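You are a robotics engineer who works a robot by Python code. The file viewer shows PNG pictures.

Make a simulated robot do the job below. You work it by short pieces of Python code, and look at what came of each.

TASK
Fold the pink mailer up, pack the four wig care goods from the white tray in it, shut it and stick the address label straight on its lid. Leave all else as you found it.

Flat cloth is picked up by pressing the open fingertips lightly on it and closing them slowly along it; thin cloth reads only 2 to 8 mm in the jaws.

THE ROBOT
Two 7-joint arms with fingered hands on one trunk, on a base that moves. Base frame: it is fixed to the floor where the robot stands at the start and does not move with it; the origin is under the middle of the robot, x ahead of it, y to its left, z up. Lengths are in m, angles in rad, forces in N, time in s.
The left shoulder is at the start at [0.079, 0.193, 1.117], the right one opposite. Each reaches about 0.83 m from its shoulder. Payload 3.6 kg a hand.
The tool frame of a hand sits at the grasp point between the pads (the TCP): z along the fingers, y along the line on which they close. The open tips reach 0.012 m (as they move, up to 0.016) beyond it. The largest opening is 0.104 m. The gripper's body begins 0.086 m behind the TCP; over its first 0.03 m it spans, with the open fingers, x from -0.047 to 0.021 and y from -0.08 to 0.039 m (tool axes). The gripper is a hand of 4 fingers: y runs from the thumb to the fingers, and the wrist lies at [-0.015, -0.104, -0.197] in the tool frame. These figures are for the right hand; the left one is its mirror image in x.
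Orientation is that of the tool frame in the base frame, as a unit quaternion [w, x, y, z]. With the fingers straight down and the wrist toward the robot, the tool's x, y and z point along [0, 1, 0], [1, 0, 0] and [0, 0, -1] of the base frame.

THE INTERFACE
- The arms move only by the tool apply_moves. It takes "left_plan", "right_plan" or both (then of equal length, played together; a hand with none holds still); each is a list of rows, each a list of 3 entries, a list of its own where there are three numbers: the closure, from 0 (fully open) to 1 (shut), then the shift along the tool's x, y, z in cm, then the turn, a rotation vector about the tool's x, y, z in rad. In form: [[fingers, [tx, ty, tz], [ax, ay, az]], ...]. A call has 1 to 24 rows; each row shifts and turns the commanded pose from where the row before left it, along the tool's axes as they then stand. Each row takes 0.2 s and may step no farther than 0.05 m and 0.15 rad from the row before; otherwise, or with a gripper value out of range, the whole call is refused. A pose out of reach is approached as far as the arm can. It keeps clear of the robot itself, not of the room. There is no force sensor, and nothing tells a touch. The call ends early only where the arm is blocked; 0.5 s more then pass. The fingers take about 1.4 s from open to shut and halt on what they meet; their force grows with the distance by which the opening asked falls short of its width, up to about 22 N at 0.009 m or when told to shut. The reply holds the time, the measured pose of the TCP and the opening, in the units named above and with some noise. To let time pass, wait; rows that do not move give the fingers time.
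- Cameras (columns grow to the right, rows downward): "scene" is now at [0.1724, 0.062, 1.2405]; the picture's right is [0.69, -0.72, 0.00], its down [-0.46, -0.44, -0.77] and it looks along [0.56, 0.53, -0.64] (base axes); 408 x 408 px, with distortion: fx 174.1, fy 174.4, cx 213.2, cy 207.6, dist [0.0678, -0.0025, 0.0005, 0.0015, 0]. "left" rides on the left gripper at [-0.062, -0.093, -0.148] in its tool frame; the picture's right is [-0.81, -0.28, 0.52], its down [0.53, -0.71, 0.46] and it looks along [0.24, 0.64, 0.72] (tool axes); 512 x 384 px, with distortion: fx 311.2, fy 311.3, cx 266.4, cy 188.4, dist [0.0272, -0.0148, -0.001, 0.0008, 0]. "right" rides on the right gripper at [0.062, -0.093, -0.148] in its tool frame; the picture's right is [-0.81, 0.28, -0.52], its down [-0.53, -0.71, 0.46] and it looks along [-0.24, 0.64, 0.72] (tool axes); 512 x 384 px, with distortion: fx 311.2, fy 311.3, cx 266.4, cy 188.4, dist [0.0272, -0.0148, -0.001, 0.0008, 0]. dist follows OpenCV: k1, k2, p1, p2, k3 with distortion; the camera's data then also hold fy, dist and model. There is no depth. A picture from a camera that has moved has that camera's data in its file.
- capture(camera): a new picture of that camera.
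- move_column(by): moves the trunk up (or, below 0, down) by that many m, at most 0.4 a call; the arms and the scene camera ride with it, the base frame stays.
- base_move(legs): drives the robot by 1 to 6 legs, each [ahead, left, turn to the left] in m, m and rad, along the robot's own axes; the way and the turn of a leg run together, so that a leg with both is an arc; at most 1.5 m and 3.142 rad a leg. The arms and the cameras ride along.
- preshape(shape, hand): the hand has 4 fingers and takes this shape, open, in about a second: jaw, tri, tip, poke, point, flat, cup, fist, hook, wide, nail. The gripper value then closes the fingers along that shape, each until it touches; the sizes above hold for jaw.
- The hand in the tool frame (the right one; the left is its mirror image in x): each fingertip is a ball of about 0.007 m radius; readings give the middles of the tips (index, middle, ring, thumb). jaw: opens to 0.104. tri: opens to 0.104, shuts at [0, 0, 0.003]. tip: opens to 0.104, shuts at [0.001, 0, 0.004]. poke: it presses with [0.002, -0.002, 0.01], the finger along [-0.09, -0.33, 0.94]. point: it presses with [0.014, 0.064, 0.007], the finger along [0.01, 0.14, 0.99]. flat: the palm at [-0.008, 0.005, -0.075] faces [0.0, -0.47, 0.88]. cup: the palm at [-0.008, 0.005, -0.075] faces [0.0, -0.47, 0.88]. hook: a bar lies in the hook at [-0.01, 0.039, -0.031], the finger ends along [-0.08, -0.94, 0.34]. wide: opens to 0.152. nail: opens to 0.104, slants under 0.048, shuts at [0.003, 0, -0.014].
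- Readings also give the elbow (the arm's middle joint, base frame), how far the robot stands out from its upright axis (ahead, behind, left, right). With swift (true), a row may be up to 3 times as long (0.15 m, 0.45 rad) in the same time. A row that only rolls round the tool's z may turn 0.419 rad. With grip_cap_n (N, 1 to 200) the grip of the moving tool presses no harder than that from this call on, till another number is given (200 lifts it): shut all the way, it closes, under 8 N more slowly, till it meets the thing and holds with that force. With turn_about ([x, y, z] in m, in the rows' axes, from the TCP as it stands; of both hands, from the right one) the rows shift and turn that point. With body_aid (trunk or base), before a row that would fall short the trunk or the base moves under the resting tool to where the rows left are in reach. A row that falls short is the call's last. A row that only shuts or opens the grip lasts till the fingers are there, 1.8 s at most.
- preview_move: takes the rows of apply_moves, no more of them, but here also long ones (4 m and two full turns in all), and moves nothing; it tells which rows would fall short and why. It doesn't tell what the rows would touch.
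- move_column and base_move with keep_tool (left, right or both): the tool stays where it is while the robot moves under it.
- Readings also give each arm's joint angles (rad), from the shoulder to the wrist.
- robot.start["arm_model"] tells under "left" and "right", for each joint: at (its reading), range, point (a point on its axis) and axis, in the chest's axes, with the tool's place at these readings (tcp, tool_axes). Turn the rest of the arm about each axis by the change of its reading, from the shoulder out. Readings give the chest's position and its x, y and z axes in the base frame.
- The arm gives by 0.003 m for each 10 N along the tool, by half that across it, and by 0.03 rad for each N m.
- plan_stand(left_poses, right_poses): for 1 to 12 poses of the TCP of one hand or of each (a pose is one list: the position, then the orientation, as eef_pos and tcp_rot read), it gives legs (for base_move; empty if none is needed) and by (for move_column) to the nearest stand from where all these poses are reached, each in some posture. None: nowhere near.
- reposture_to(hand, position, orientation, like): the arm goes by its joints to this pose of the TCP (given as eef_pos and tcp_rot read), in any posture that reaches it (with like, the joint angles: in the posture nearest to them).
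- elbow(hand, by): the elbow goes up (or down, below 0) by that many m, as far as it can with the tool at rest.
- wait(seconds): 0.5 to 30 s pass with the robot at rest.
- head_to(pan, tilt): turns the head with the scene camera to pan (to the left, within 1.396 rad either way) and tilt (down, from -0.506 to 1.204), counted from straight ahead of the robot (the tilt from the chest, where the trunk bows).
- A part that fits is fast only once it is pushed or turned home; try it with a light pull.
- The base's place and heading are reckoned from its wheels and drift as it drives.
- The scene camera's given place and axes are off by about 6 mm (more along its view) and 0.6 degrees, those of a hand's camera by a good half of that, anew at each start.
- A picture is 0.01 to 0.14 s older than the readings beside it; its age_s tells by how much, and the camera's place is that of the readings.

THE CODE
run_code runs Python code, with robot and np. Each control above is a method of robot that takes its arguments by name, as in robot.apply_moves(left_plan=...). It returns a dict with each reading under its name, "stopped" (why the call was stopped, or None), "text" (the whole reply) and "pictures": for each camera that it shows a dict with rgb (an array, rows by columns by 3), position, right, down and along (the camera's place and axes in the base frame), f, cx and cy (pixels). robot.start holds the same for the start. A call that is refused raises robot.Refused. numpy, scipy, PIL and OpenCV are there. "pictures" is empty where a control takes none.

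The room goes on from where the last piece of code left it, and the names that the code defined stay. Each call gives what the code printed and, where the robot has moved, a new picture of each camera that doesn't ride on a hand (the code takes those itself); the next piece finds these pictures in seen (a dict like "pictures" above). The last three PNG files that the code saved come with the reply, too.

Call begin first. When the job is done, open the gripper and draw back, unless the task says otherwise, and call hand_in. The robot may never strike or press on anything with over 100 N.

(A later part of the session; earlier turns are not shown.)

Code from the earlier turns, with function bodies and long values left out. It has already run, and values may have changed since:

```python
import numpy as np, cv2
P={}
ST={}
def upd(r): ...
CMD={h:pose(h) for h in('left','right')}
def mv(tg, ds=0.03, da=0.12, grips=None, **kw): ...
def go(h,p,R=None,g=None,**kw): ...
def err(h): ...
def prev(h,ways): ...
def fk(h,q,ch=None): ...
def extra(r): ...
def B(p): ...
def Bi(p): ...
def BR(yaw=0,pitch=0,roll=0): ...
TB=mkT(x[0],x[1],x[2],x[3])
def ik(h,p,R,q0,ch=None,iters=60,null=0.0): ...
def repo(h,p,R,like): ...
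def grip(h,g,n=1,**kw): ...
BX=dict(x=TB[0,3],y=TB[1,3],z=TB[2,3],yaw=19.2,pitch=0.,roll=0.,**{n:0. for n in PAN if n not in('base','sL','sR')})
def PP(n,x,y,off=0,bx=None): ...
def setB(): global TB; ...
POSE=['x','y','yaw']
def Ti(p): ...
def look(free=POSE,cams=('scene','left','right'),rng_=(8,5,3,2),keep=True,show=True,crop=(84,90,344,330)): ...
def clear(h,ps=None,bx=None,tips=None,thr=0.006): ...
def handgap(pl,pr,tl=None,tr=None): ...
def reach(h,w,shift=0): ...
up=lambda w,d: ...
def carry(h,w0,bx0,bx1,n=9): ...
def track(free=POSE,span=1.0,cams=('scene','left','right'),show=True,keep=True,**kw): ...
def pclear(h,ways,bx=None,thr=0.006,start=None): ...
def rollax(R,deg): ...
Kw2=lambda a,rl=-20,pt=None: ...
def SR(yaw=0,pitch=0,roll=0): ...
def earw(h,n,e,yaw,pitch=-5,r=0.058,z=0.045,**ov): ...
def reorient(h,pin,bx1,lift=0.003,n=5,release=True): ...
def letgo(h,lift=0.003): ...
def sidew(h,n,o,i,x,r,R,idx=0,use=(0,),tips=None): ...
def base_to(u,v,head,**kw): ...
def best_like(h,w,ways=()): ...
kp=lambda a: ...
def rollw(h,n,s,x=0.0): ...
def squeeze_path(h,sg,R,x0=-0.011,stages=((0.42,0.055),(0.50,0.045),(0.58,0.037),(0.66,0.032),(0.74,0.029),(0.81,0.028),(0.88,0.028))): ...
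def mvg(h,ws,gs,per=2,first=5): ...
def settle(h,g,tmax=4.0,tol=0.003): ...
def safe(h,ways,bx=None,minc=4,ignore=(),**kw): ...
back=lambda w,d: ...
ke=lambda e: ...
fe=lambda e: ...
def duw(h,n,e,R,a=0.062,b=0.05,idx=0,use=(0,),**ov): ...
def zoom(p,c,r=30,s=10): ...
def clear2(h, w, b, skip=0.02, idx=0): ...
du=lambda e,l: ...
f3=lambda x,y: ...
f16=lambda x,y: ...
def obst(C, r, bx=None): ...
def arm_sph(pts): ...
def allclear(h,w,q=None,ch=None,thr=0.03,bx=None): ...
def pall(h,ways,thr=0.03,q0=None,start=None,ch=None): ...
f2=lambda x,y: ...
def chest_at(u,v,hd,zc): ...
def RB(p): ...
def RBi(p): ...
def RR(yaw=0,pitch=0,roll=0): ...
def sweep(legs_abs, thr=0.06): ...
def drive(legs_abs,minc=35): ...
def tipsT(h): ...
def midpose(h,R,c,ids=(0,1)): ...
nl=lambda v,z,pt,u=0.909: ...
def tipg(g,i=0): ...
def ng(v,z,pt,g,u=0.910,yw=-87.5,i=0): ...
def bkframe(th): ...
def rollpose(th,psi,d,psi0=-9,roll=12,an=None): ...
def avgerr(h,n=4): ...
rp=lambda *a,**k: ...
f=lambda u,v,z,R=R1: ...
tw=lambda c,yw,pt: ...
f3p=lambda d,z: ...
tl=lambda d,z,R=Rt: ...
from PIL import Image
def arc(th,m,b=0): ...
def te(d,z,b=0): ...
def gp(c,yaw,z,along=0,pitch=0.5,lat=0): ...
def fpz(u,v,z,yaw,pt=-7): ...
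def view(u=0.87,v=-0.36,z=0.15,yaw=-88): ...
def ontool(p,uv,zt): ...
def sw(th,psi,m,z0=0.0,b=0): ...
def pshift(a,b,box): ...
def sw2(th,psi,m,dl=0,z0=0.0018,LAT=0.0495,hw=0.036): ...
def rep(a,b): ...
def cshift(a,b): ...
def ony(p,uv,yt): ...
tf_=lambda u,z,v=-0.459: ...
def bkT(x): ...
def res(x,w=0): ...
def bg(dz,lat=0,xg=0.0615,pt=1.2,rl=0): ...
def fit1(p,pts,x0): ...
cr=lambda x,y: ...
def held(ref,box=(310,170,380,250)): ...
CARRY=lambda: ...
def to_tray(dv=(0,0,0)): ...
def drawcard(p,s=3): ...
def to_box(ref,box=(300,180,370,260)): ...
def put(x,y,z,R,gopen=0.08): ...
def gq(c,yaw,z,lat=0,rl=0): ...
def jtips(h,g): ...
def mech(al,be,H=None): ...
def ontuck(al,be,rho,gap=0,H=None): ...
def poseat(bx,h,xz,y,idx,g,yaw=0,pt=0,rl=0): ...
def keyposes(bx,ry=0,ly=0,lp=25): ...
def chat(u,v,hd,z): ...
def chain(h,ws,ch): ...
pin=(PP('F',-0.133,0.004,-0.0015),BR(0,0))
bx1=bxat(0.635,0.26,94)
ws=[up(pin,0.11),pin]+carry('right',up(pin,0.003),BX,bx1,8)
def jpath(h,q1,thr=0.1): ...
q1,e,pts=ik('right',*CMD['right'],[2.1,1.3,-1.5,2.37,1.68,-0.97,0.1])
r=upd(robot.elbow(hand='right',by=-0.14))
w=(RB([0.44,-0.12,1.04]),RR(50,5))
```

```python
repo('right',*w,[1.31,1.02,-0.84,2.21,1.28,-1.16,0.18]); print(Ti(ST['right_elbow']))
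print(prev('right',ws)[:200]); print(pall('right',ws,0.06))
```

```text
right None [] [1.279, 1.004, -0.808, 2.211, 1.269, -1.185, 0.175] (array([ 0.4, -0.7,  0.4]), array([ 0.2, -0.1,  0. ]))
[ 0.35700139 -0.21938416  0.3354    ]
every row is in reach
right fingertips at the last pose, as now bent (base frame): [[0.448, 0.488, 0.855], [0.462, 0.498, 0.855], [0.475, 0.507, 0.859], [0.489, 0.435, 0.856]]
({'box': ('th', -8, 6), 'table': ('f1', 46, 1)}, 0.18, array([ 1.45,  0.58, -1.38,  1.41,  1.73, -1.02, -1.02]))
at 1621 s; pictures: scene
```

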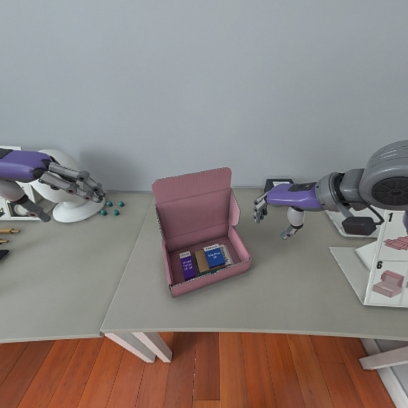

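```python
print(tipsT('left'))
safe('right',[up(pin,0.11)]); mv({'right':[pin]},ds=0.012); grip('right',1.0); print(ST['right_width'],err('right'))
path=carry('right',up(pin,0.002),BX,bx1,8); ok=mv({'right':[up(pin,0.002)]+path},ds=0.006,da=0.04); print(ok,ST['right_width'],err('right'),ST['right_joint angles'])
BX.update({k:bx1[k] for k in('x','y','yaw')}); setB()
track(POSE,0.9,show=False); b=look(POSE+['lid'],rng_=(4,3,2)); print(Ti(B([0,0,0])),BX['yaw']-29)
```

```text
[[0.5562 0.4696 0.3274]
 [0.5729 0.473  0.3262]
 [0.5671 0.5569 0.3605]
 [0.5354 0.5773 0.2881]]
0.0005 (array([-0.3, -0.7, -0.1]), array([0. , 0.1, 0.2]))
True 0.0 (array([0.1, 0.6, 1.6]), array([ 0.2,  0.2, -0.2])) [1.422, 0.574, -1.328, 1.405, 1.696, -1.045, -1.012]
{'x': 0.4471, 'y': 0.5427, 'yaw': 108.7} n 776 med 0.6
{'x': 0.4399, 'y': 0.5398, 'yaw': 112.9, 'lid': 6.9} n 789 med 0.55
[0.64641337 0.25881728 0.0027    ] 83.91543569308837
at 1641 s; pictures: scene, a.png, b.png
```

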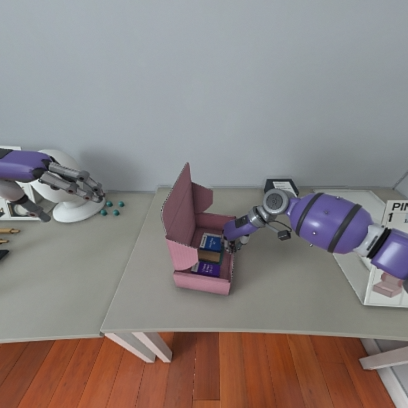

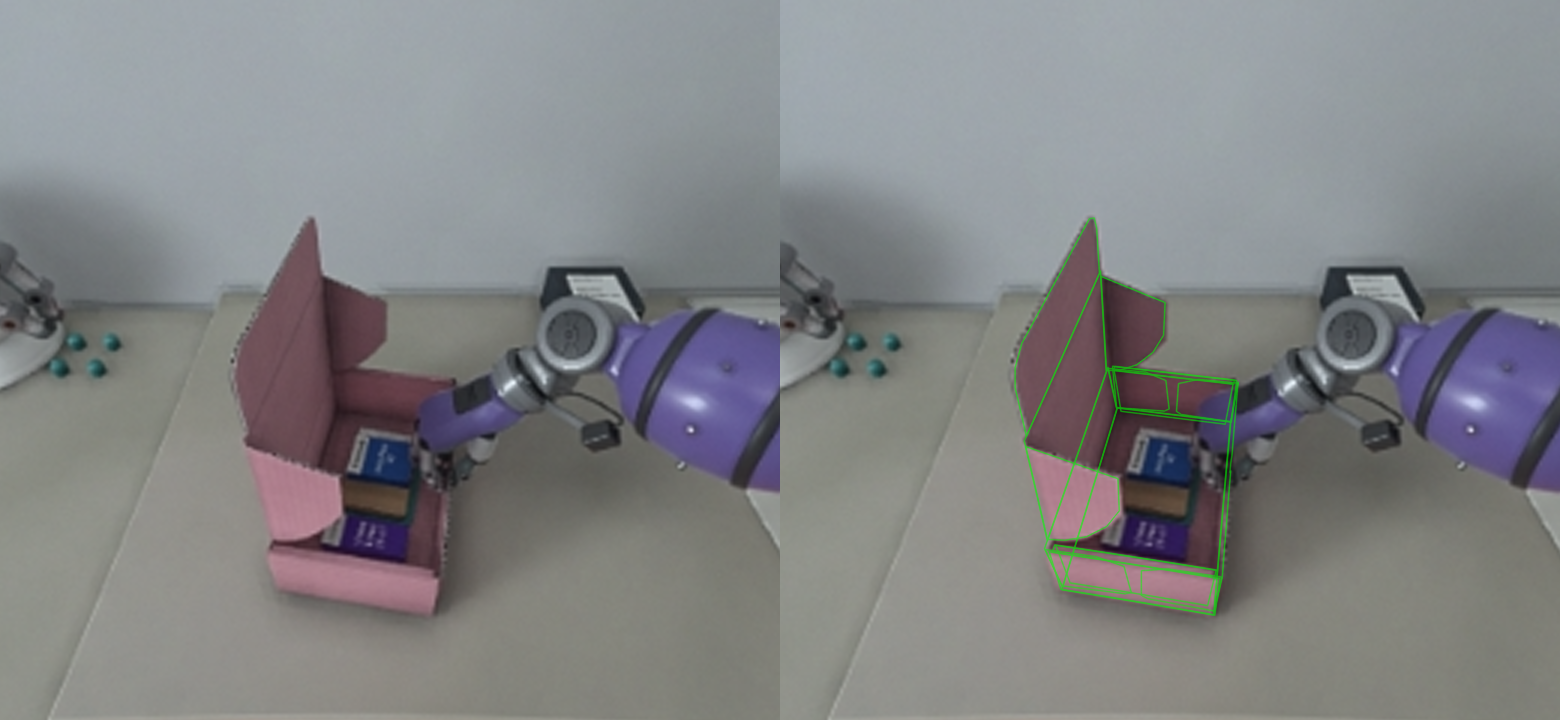

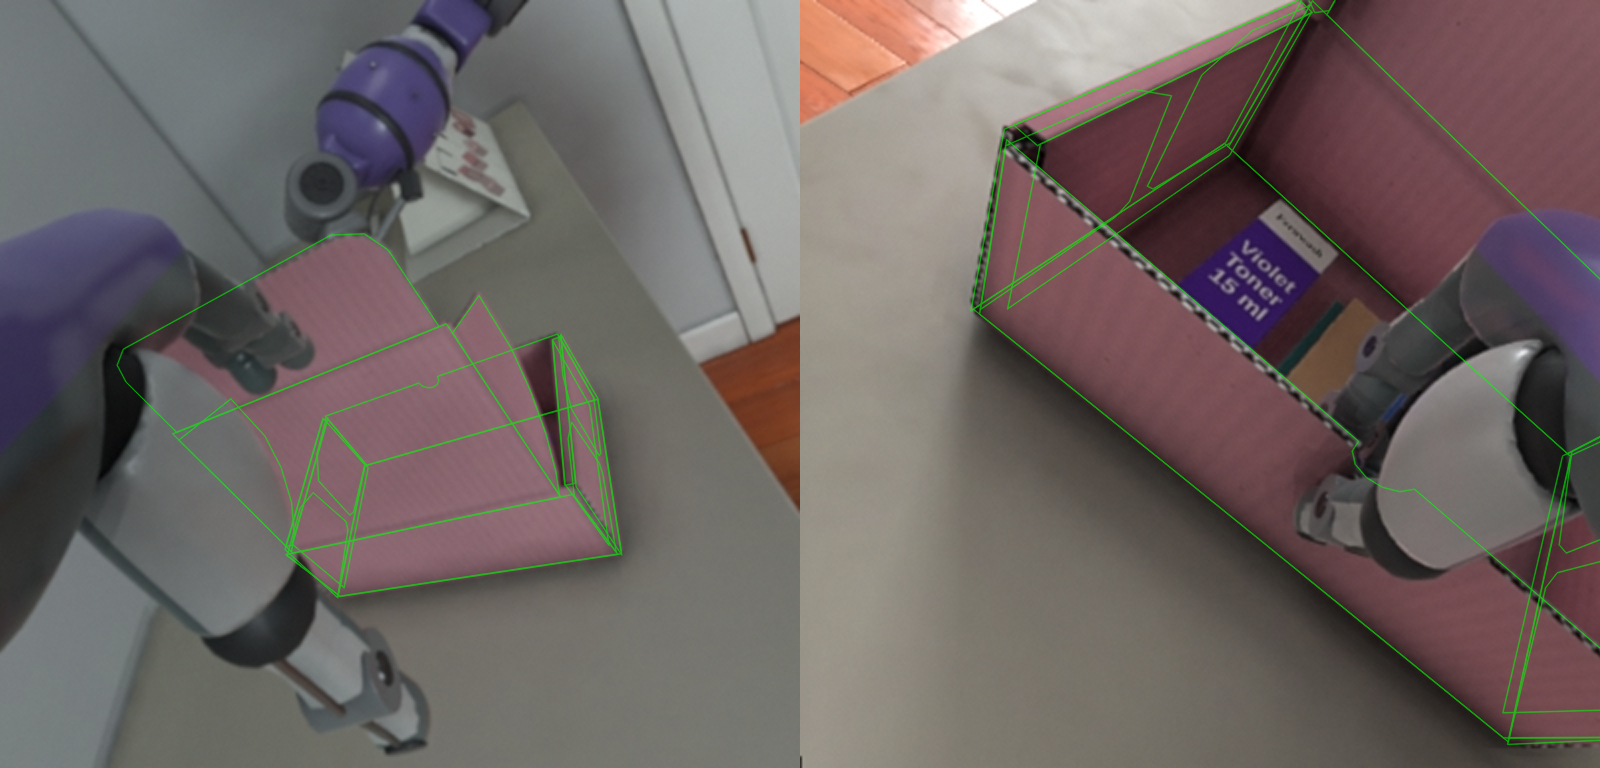

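```python
grip('left',0.6,n=2); upd(robot.wait(seconds=0.8)); print(ST['left_fingertips'])
def bxl(al,**kw): return dict(BX,lid=180-al-BX['K'],**kw)
def lpush(al,r,gap=0,pt=None,y=0.0):
    pt=min(30,al-6) if pt is None else pt
    return midpose('left',BR(180,pt),PP('lid',0.16+r,y,-0.0085-gap,bxl(al)))
al0=180-BX['K']-BX['lid']; print(al0)
app=[lpush(al0,0.16,0.06),lpush(al0,0.125,0.012)]
seq=[(a,0.125-0.015*(al0-a)/45) for a in(al0,80,72,64,56,50,45)]
print(pclear('left',app,thr=0.02))
for a,r in seq: print(a,clear('left',lpush(a,r),bxl(a),thr=0.012),clear('right',CMD['right'],bxl(a),thr=0.03).get('tuck'),handgap(lpush(a,r),CMD['right']))
print(prev('left',app+[lpush(a,r) for a,r in seq]+[lpush(25,0.1),lpush(0,0.09)])[:200])
```

```text
[[-0.009, 0.0279, 0.0036], [0.0089, 0.0281, 0.0041], [0.0253, -0.0074, -0.0562], [0.0001, -0.029, 0.0037]]
87.63358379646823
{'lid': ('f1', 13, 1), 'tuck': ('f0', 16, 1)}
87.63358379646823 {'lid': ('f1', 1), 'tuck': ('f0', 5)} None ('f1', 'palm', 136)
80 {'lid': ('f1', 1), 'tuck': ('f0', 9)} None ('f1', 'palm', 120)
72 {'lid': ('f1', 1)} None ('f1', 'palm', 104)
64 {'lid': ('f1', 1)} None ('f1', 'palm', 87)
56 {'lid': ('f1', 1)} None ('f1', 'palm', 71)
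50 {'lid': ('f1', 1)} None ('f1', 'palm', 60)
45 {'lid': ('f1', 1)} None ('f1', 'palm', 51)
every row is in reach
left fingertips at the last pose, as now bent (base frame): [[0.432, 0.532, 0.888], [0.449, 0.539, 0.888], [0.453, 0.572, 0.951], [0.418, 0.588, 0.895]]
at 1645 s; pictures: scene
```

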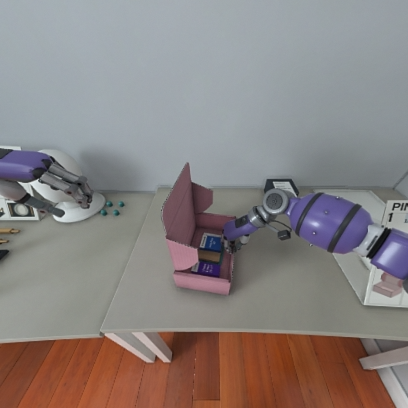

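```python
safe('left',app); print(ST['left_joint angles'],Ti(ST['left_elbow']))
mv({'left':[lpush(a,r) for a,r in seq[:4]]},ds=0.006); print(err('left'),err('right'))
BX['lid']=180-64-BX['K']; b=look(POSE+['lid','K'],rng_=(4,3,2),crop=(130,150,290,310)); print(Ti(B([0,0,0])),BX['yaw']-29)
```

```text
[1.536, 0.827, -1.264, 1.157, 2.503, -1.356, -1.588] [0.41428668 0.62775836 0.3519    ]
(array([ 0.7,  0.1, -1.9]), array([-0.1,  0.3, -0.1])) (array([-1.9,  0.3, -0. ]), array([0. , 0.3, 0.2]))
{'x': 0.4391, 'y': 0.5389, 'yaw': 113.4, 'lid': 24.7, 'K': 89.1} n 533 med 0.36
[0.64529342 0.25849053 0.0027    ] 84.38113356337952
at 1650 s; pictures: scene, a.png, b.png
```

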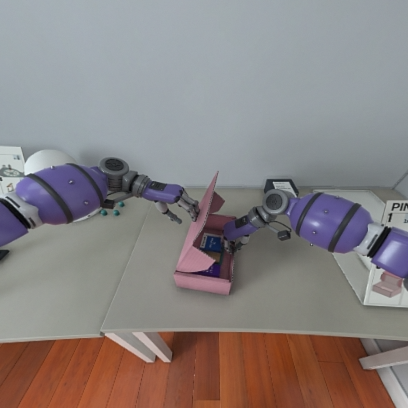

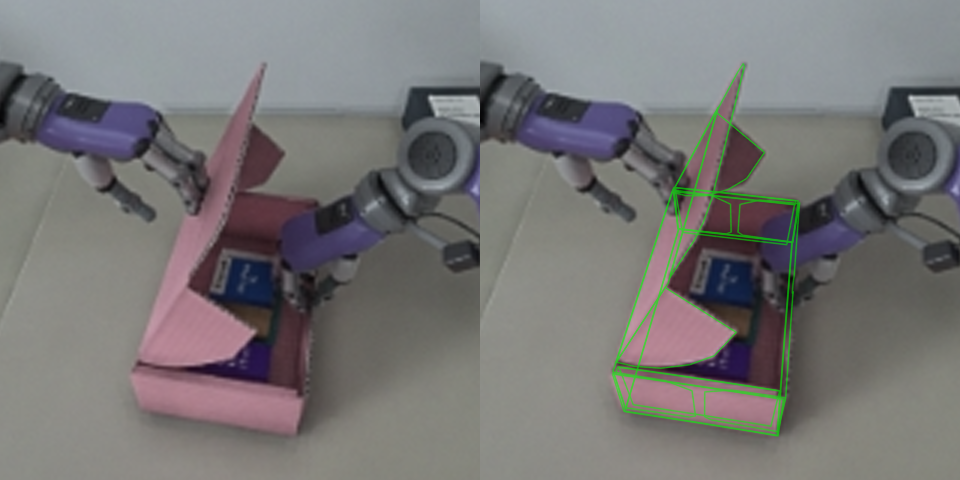

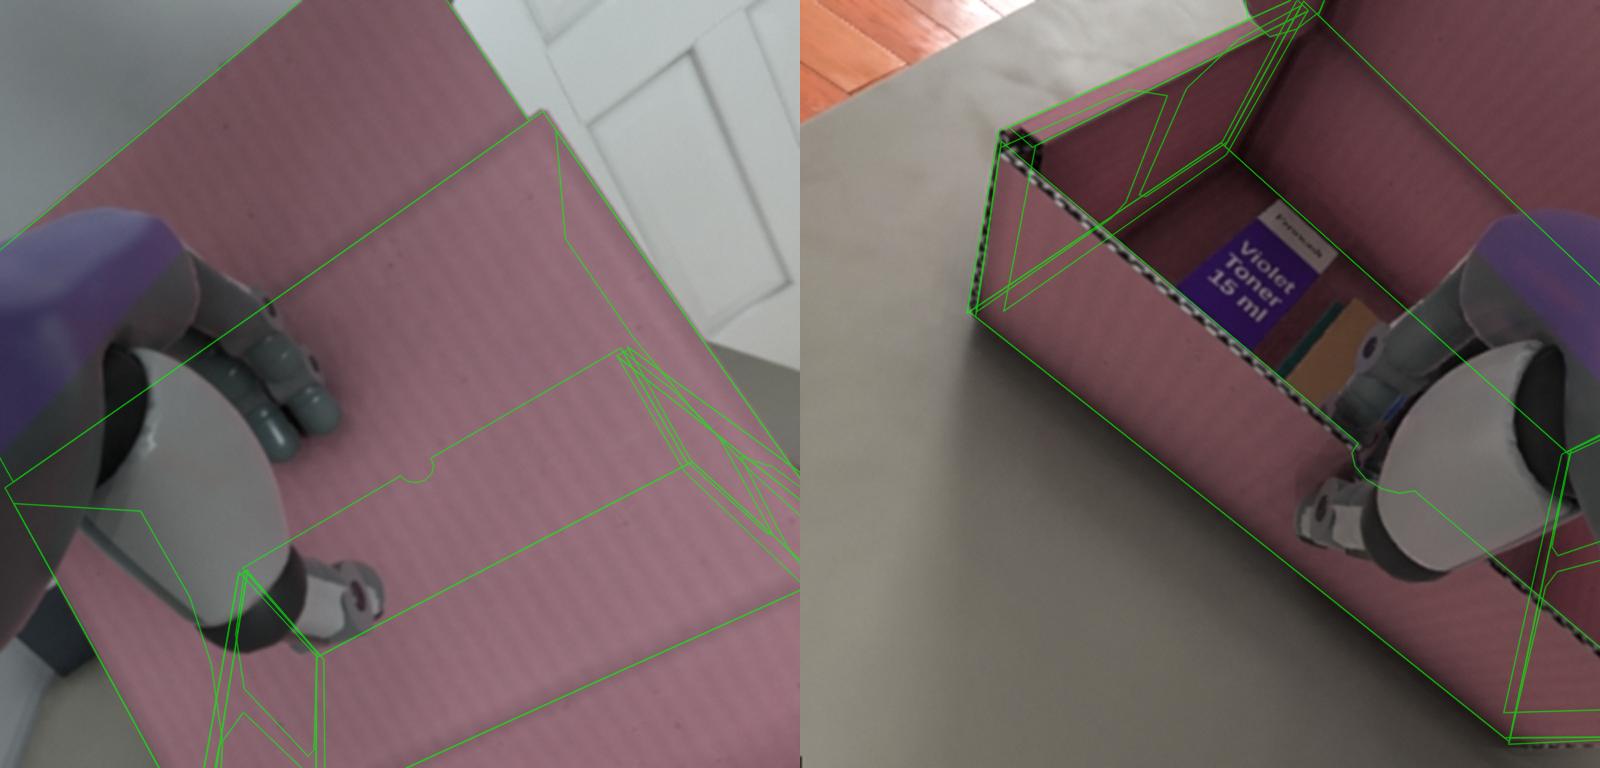

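```python
mv({'left':[lpush(a,r) for a,r in seq[4:5]]},ds=0.004); print(err('left'),err('right'),ST['left_fingertips'][:2])
BX['lid']=180-57-BX['K']; b=look(POSE+['lid','K','duL','duR','pitch'],rng_=(4,3,2),show=False,keep=False)
Image.fromarray(np.hstack([zoom(P['s'],(195,272),28,12),zoom(P['s'],(215,215),28,12)])).save('a.png')
Image.fromarray(zoom(P['r'],(220,40),70,5)).save('b.png')
```

```text
(array([ 0.1,  0.5, -2.6]), array([-0.3,  0.4,  0. ])) (array([-1.8,  0.2, -0. ]), array([0. , 0.3, 0.2])) [[-0.0092, 0.0271, 0.0036], [0.008, 0.0278, 0.0054]]
{'x': 0.4378, 'y': 0.5381, 'yaw': 114.6, 'lid': 34.3, 'K': 89.8, 'duL': 91.1, 'duR': 92.9, 'pitch': -0.2} n 479 med 0.38
at 1653 s; pictures: scene, a.png, b.png
```

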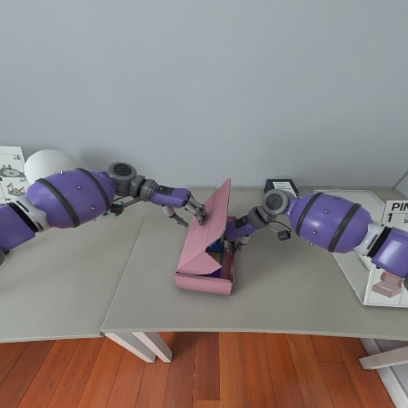

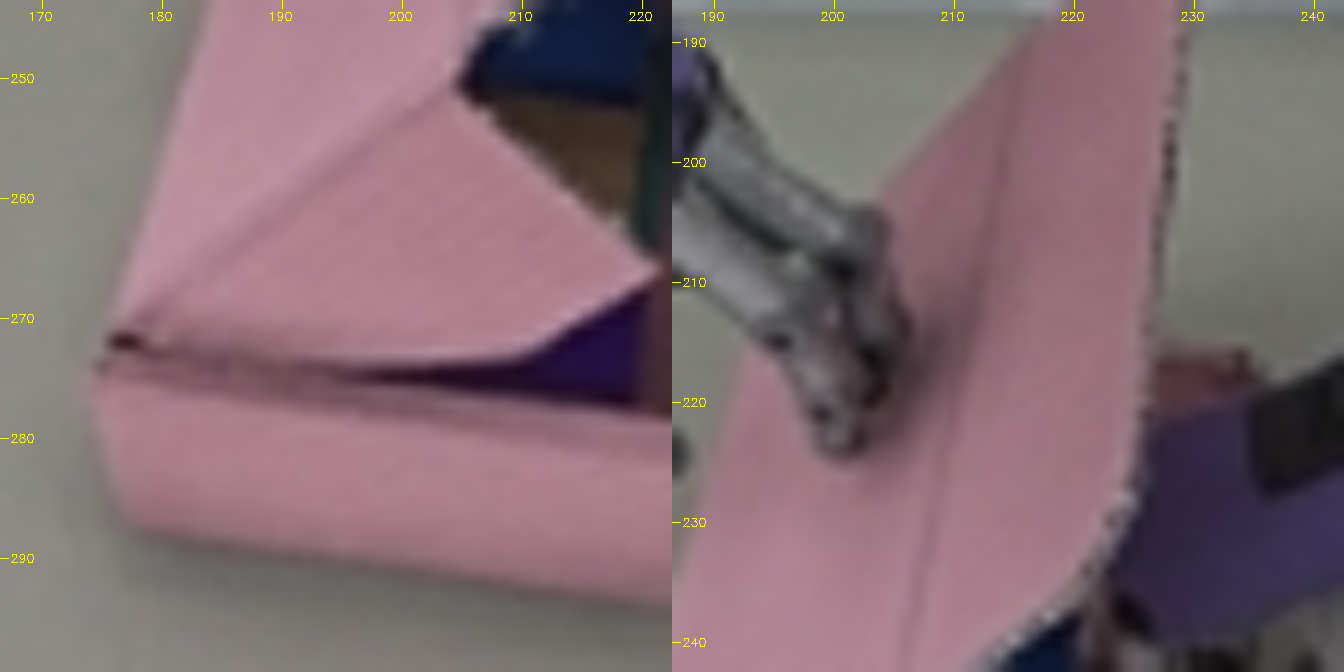

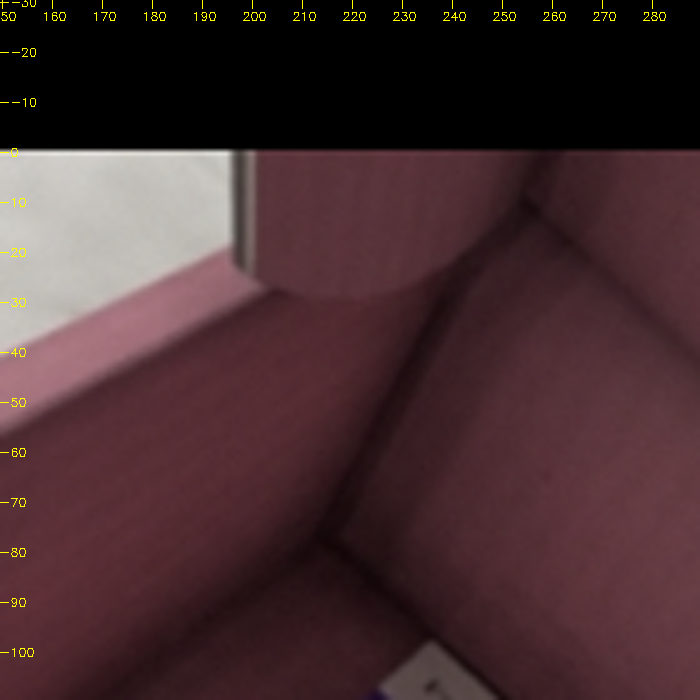

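```python
BX.update({k:b[k] for k in('x','y','yaw','lid','K')}); setB()
for a in(51,46,42):
    mv({'left':[lpush(a,0.112)]},ds=0.004); upd(robot.wait(seconds=0.5)); print(a,err('left')[0],err('right')[0],ST['left_fingertips'][:2],clear('right',CMD['right'],bxl(a),thr=0.04).get('tuck'))
BX['lid']=180-42-BX['K']; b=look(POSE+['lid','K','pitch'],rng_=(4,3,2),keep=False,crop=(130,150,290,310))
```

```text
51 [-0.8 -0.4 -2.8] [-1.8  0.5  0.2] [[-0.0095, 0.0281, 0.0033], [0.009, 0.0281, 0.0035]] None
46 [-0.5  1.3 -0.9] [-1.8  0.7  0.4] [[-0.0077, 0.0263, 0.0035], [0.0081, 0.0293, 0.0043]] None
42 [-1.   0.6 -1.6] [ 0.1  0.5 -0.9] [[-0.0087, 0.0292, 0.0035], [0.0077, 0.028, 0.0042]] ('wr', 29)
{'x': 0.4338, 'y': 0.5366, 'yaw': 118.1, 'lid': 49.7, 'K': 89.1, 'pitch': -0.4} n 496 med 0.3
at 1658 s; pictures: scene, a.png, b.png
```

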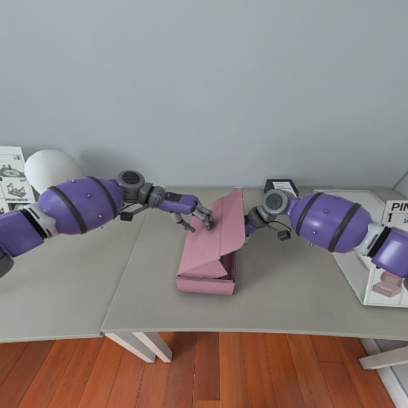

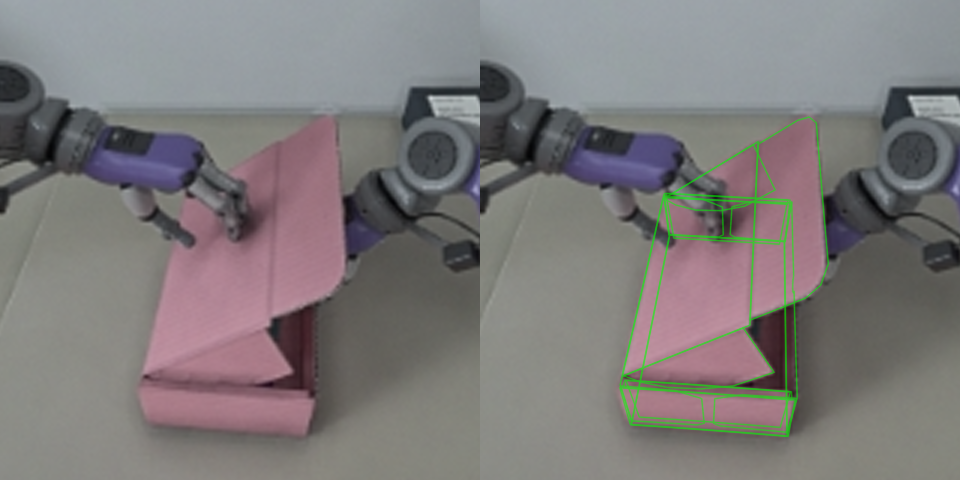

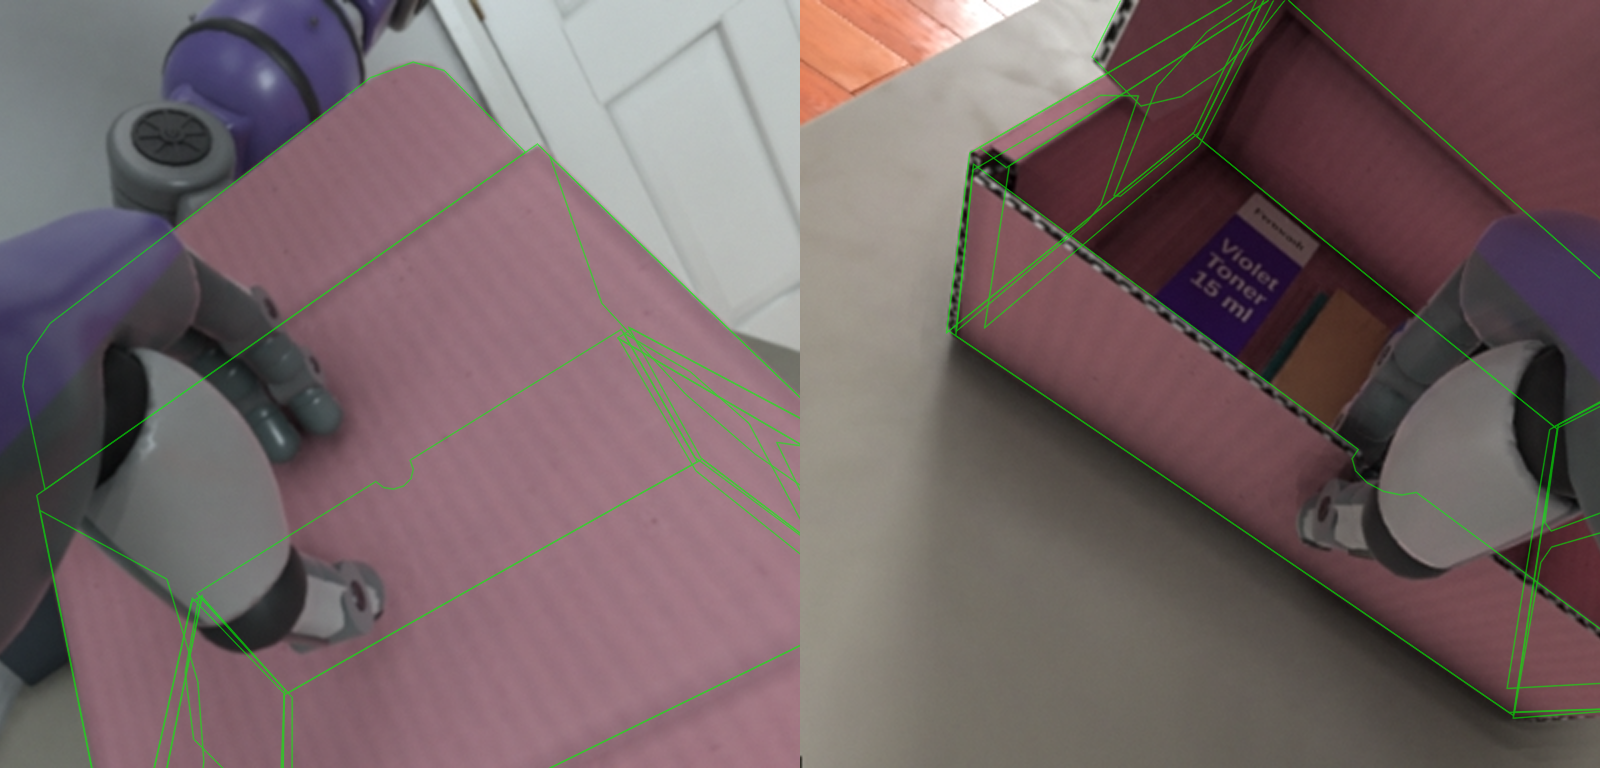

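```python
BX.update({k:b[k] for k in('x','y','yaw','lid','K')}); setB()
mv({'left':[lpush(a,0.112,g) for a,g in((50,0.0),(60,0.0),(70,0.002),(80,0.008))]},ds=0.008)
BX['lid']=180-74-BX['K']; b=look(POSE+['lid','K'],rng_=(5,4,3,2),crop=(130,150,290,310)); print(180-BX['K']-BX['lid'])
p0,R0=CMD['right']; out=[(p0+[0,0,0.05],R0),(p0+[0,0,0.06]-TB[:3,0]*0.11,R0)]
print(pclear('right',out,thr=0.03))
```

```text
{'x': 0.4361, 'y': 0.5377, 'yaw': 117.7, 'lid': 16.3, 'K': 88.1} n 426 med 0.55
75.54351579827116
{'F': ('f0', -2, 0)}
at 1661 s; pictures: scene, a.png, b.png
```

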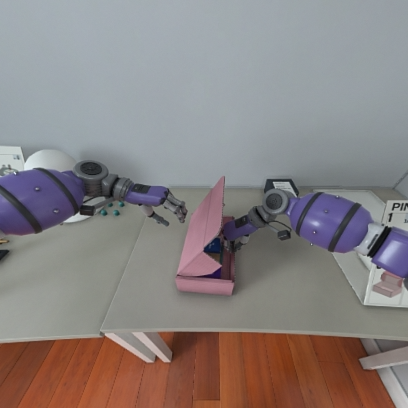

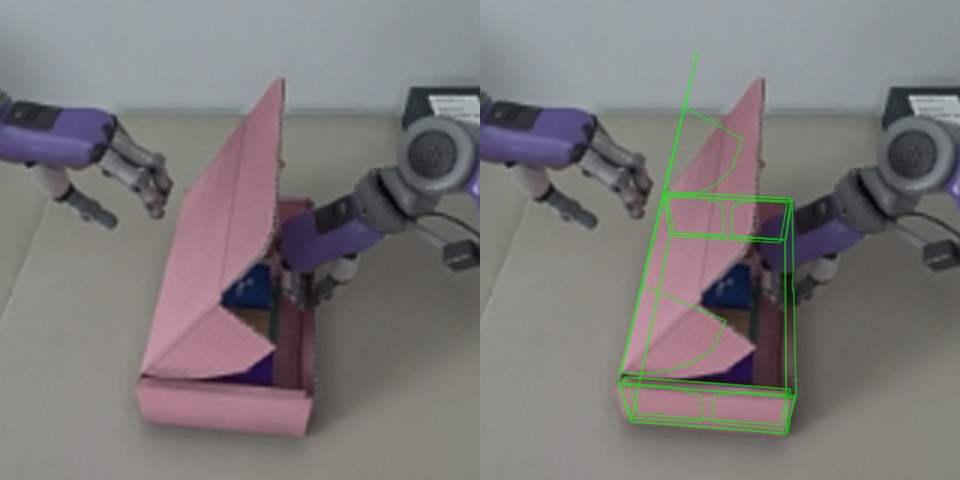

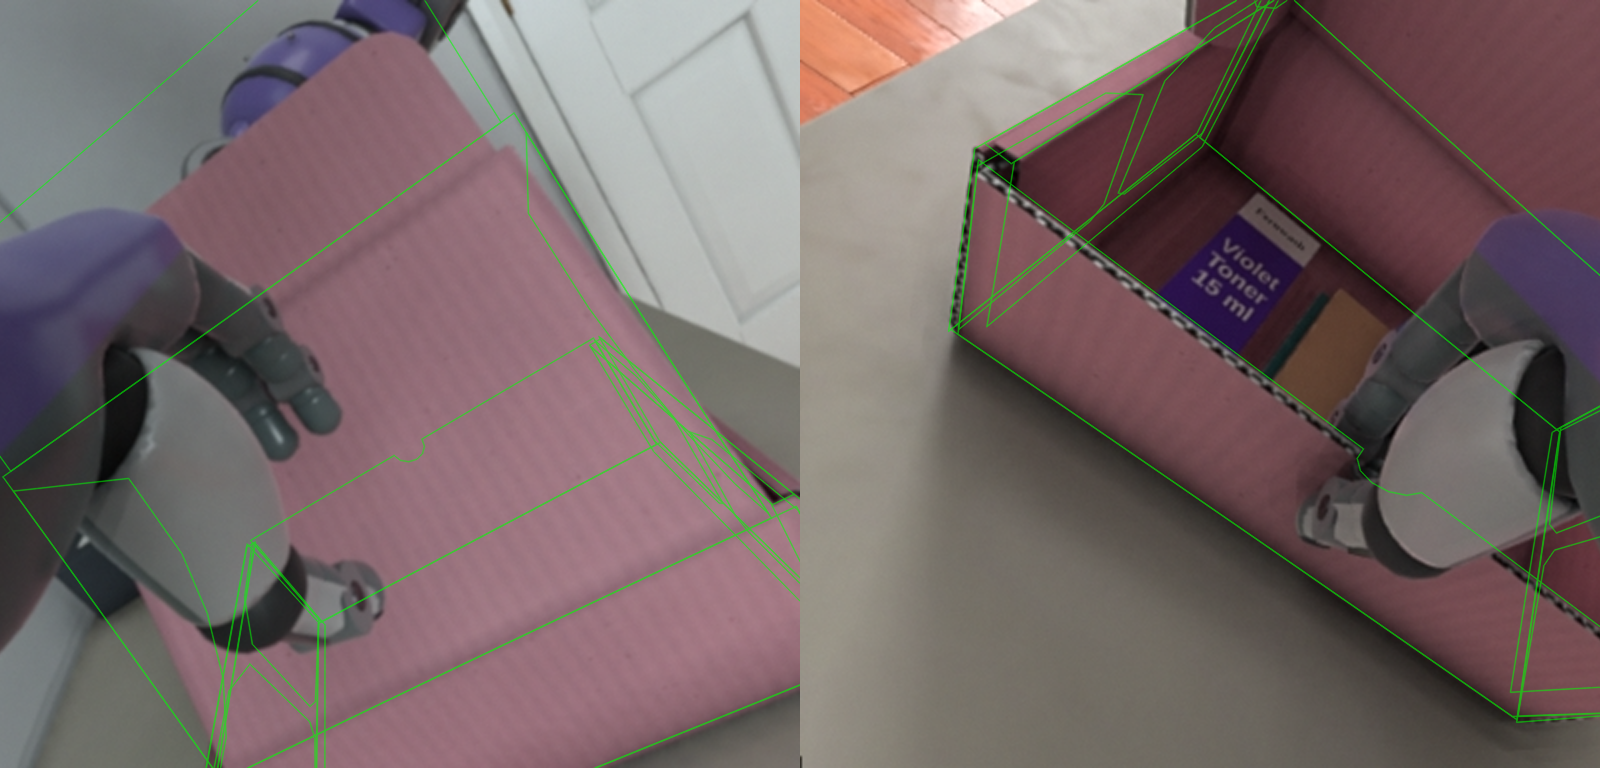

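```python
BX['lid']=33; BX['K']=88; b=look(POSE+['lid','K'],rng_=(5,4,3,2),crop=(130,150,290,310)); print(180-BX['K']-BX['lid'])
for up_ in(0.042,0.05):
    out=[(p0+[0,0,up_]-TB[:3,0]*0.012,R0),(p0+[0,0,up_+0.005]-TB[:3,0]*0.11,R0)]
    print(pclear('right',out,thr=0.05))
```

```text
{'x': 0.4359, 'y': 0.5377, 'yaw': 117.6, 'lid': 30.2, 'K': 90.3} n 529 med 0.51
59.49584070781825
{'F': ('f0', -6, 0)}
{'F': ('f0', -6, 0)}
at 1662 s; pictures: scene, a.png, b.png
```

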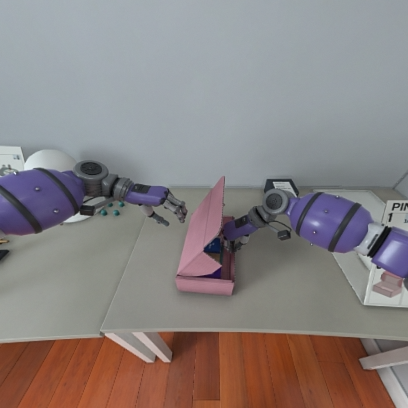

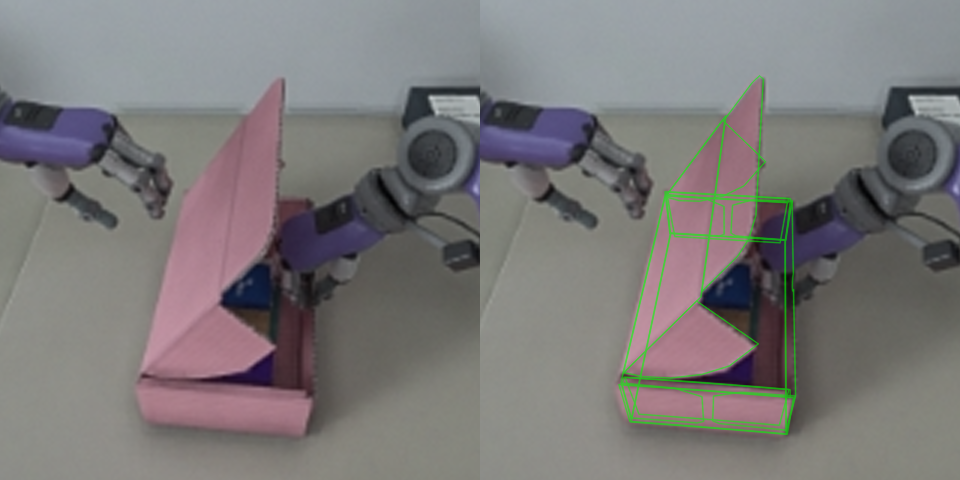

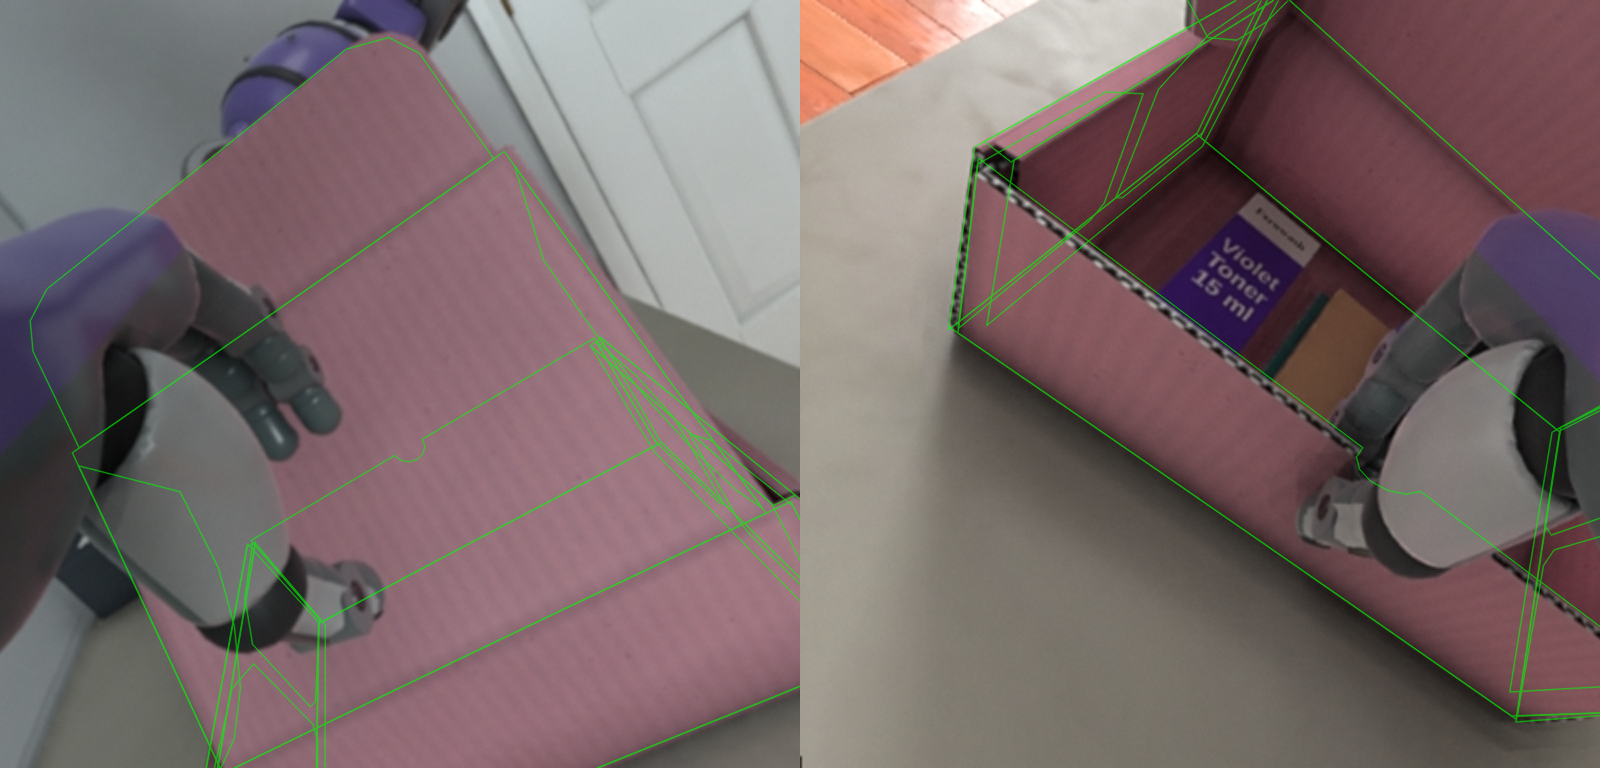

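```python
go('right',*up(CMD['right'],-0.002),ds=0.003); grip('right',0.6); upd(robot.wait(seconds=0.5))
p0,R0=CMD['right']
out=[(p0+[0,0,0.048],R0),(p0+[0,0,0.06]-TB[:3,0]*0.14,R0)]
print(pclear('right',out,thr=0.03),pall('right',out,0.06)); safe('right',out,ds=0.015,ignore=('card',))
b=look(POSE+['lid','K'],rng_=(4,3,2),crop=(130,150,290,310)); print(180-BX['K']-BX['lid'],Ti(B([0,0,0])))
```

```text
{'F': ('f1', 13, 1)} ({'box': ('f1', 15, 1)}, 0.79, array([ 1.47,  0.89, -1.26,  1.48,  1.89, -1.21, -1.22]))
{'x': 0.4346, 'y': 0.5376, 'yaw': 117.0, 'lid': 30.0, 'K': 90.5} n 601 med 0.45
59.46349993454823 [0.64075613 0.25948691 0.0027    ]
at 1668 s; pictures: scene, a.png, b.png
```

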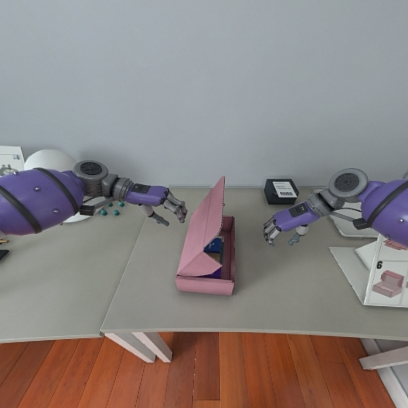

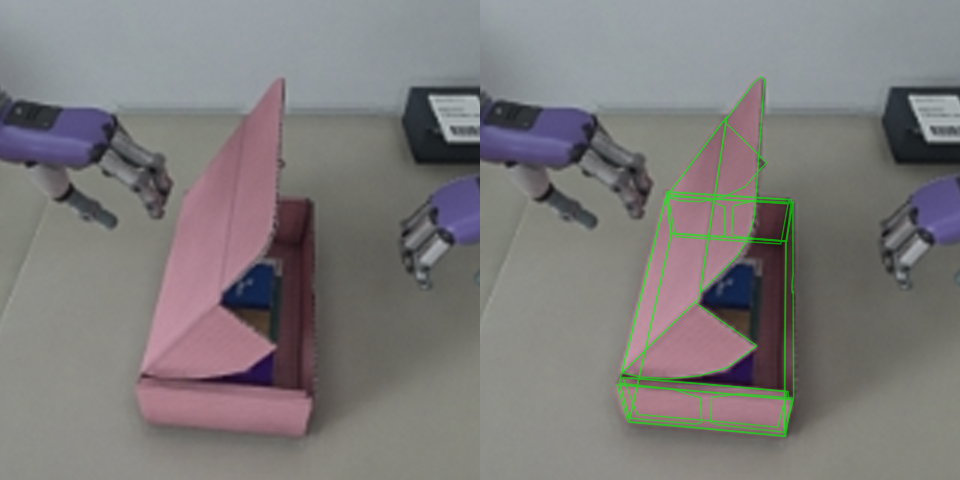

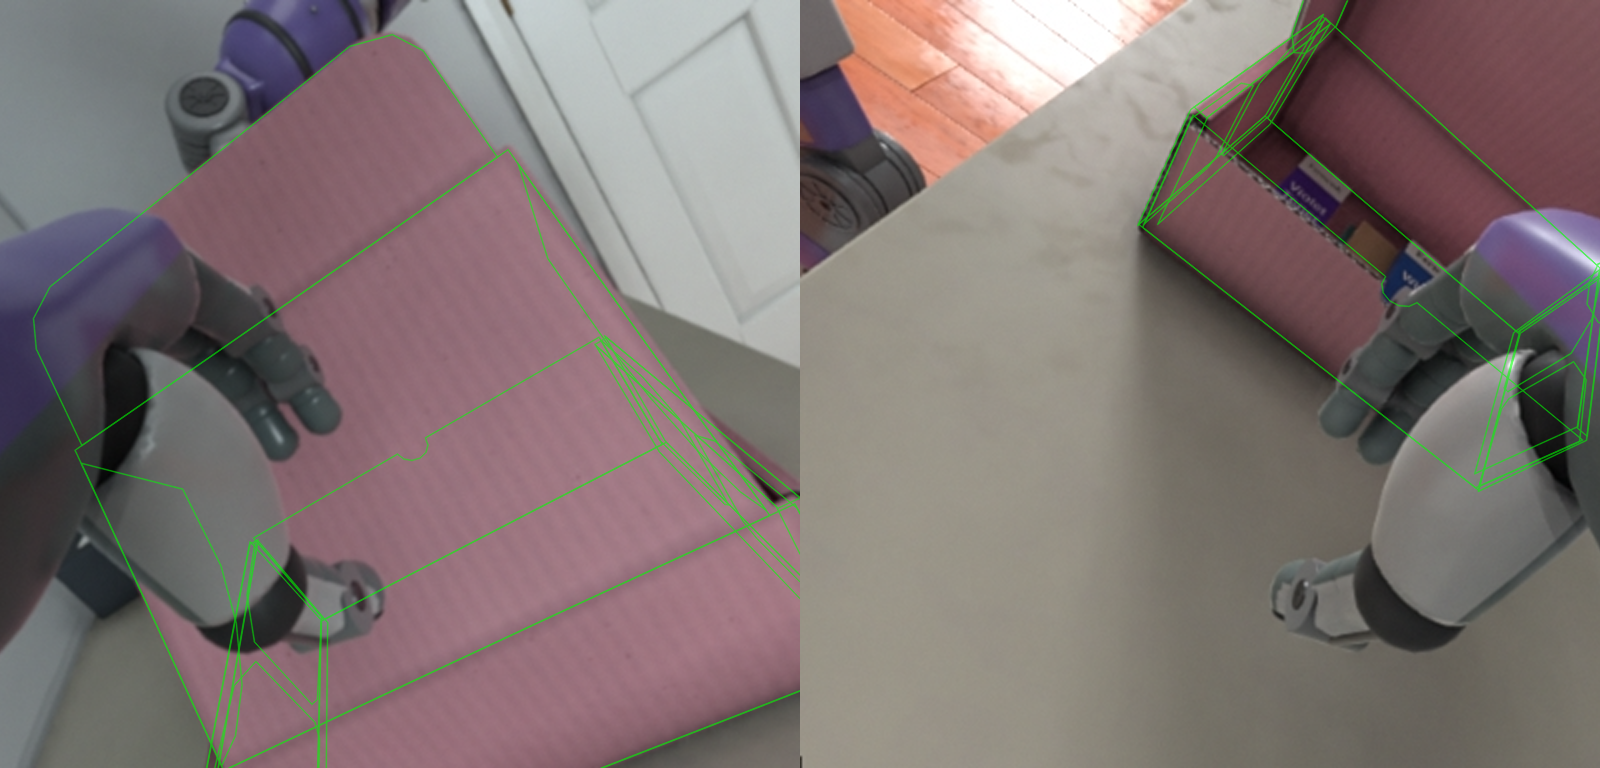

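```python
BX['K']=89.5
seq=[(59,0.118,0.006,30),(52,0.108,0,30),(44,0.095,0,28),(36,0.080,0,25),(28,0.064,0,22),(20,0.052,0,22)]
for a,r,g,pt in seq: print(a,clear('left',lpush(a,r,g,pt),bxl(a),thr=0.012),clear('right',CMD['right'],bxl(a),thr=0.03))
ws=[lpush(*s) for s in seq]; print(prev('left',ws)[:60])
mv({'left':ws[:1]},ds=0.01); mv({'left':ws[1:4]},ds=0.005); print(err('left')[0],ST['left_fingertips'][:2])
BX['lid']=180-36-BX['K']; b=look(POSE+['lid','K','pitch'],rng_=(5,4,3,2),keep=False,crop=(130,150,290,310)); print(180-b['K']-b['lid'],Bi([b['x'],b['y'],BX['z']]))
```

```text
59 {'lid': ('f0', 7)} {}
52 {'lid': ('f0', 1)} {}
44 {'lid': ('f0', 1)} {}
36 {'lid': ('f0', 1)} {}
28 {'K': ('th', 9), 'lid': ('f0', 1)} {}
20 {'K': ('th', 1), 'lid': ('f0', 1)} {'tuck': ('f2', 27)}
every row is in reach
left fingertips at the last pose, as n
[-0.3  1.1 -0.7] [[-0.0086, 0.0279, 0.0042], [0.009, 0.0282, 0.0032]]
{'x': 0.4329, 'y': 0.5392, 'yaw': 117.7, 'lid': 54.3, 'K': 89.6, 'pitch': -1.0} n 491 med 0.27
36.0454858119816 [0.00218574 0.00084527 0.        ]
at 1673 s; pictures: scene, a.png, b.png
```

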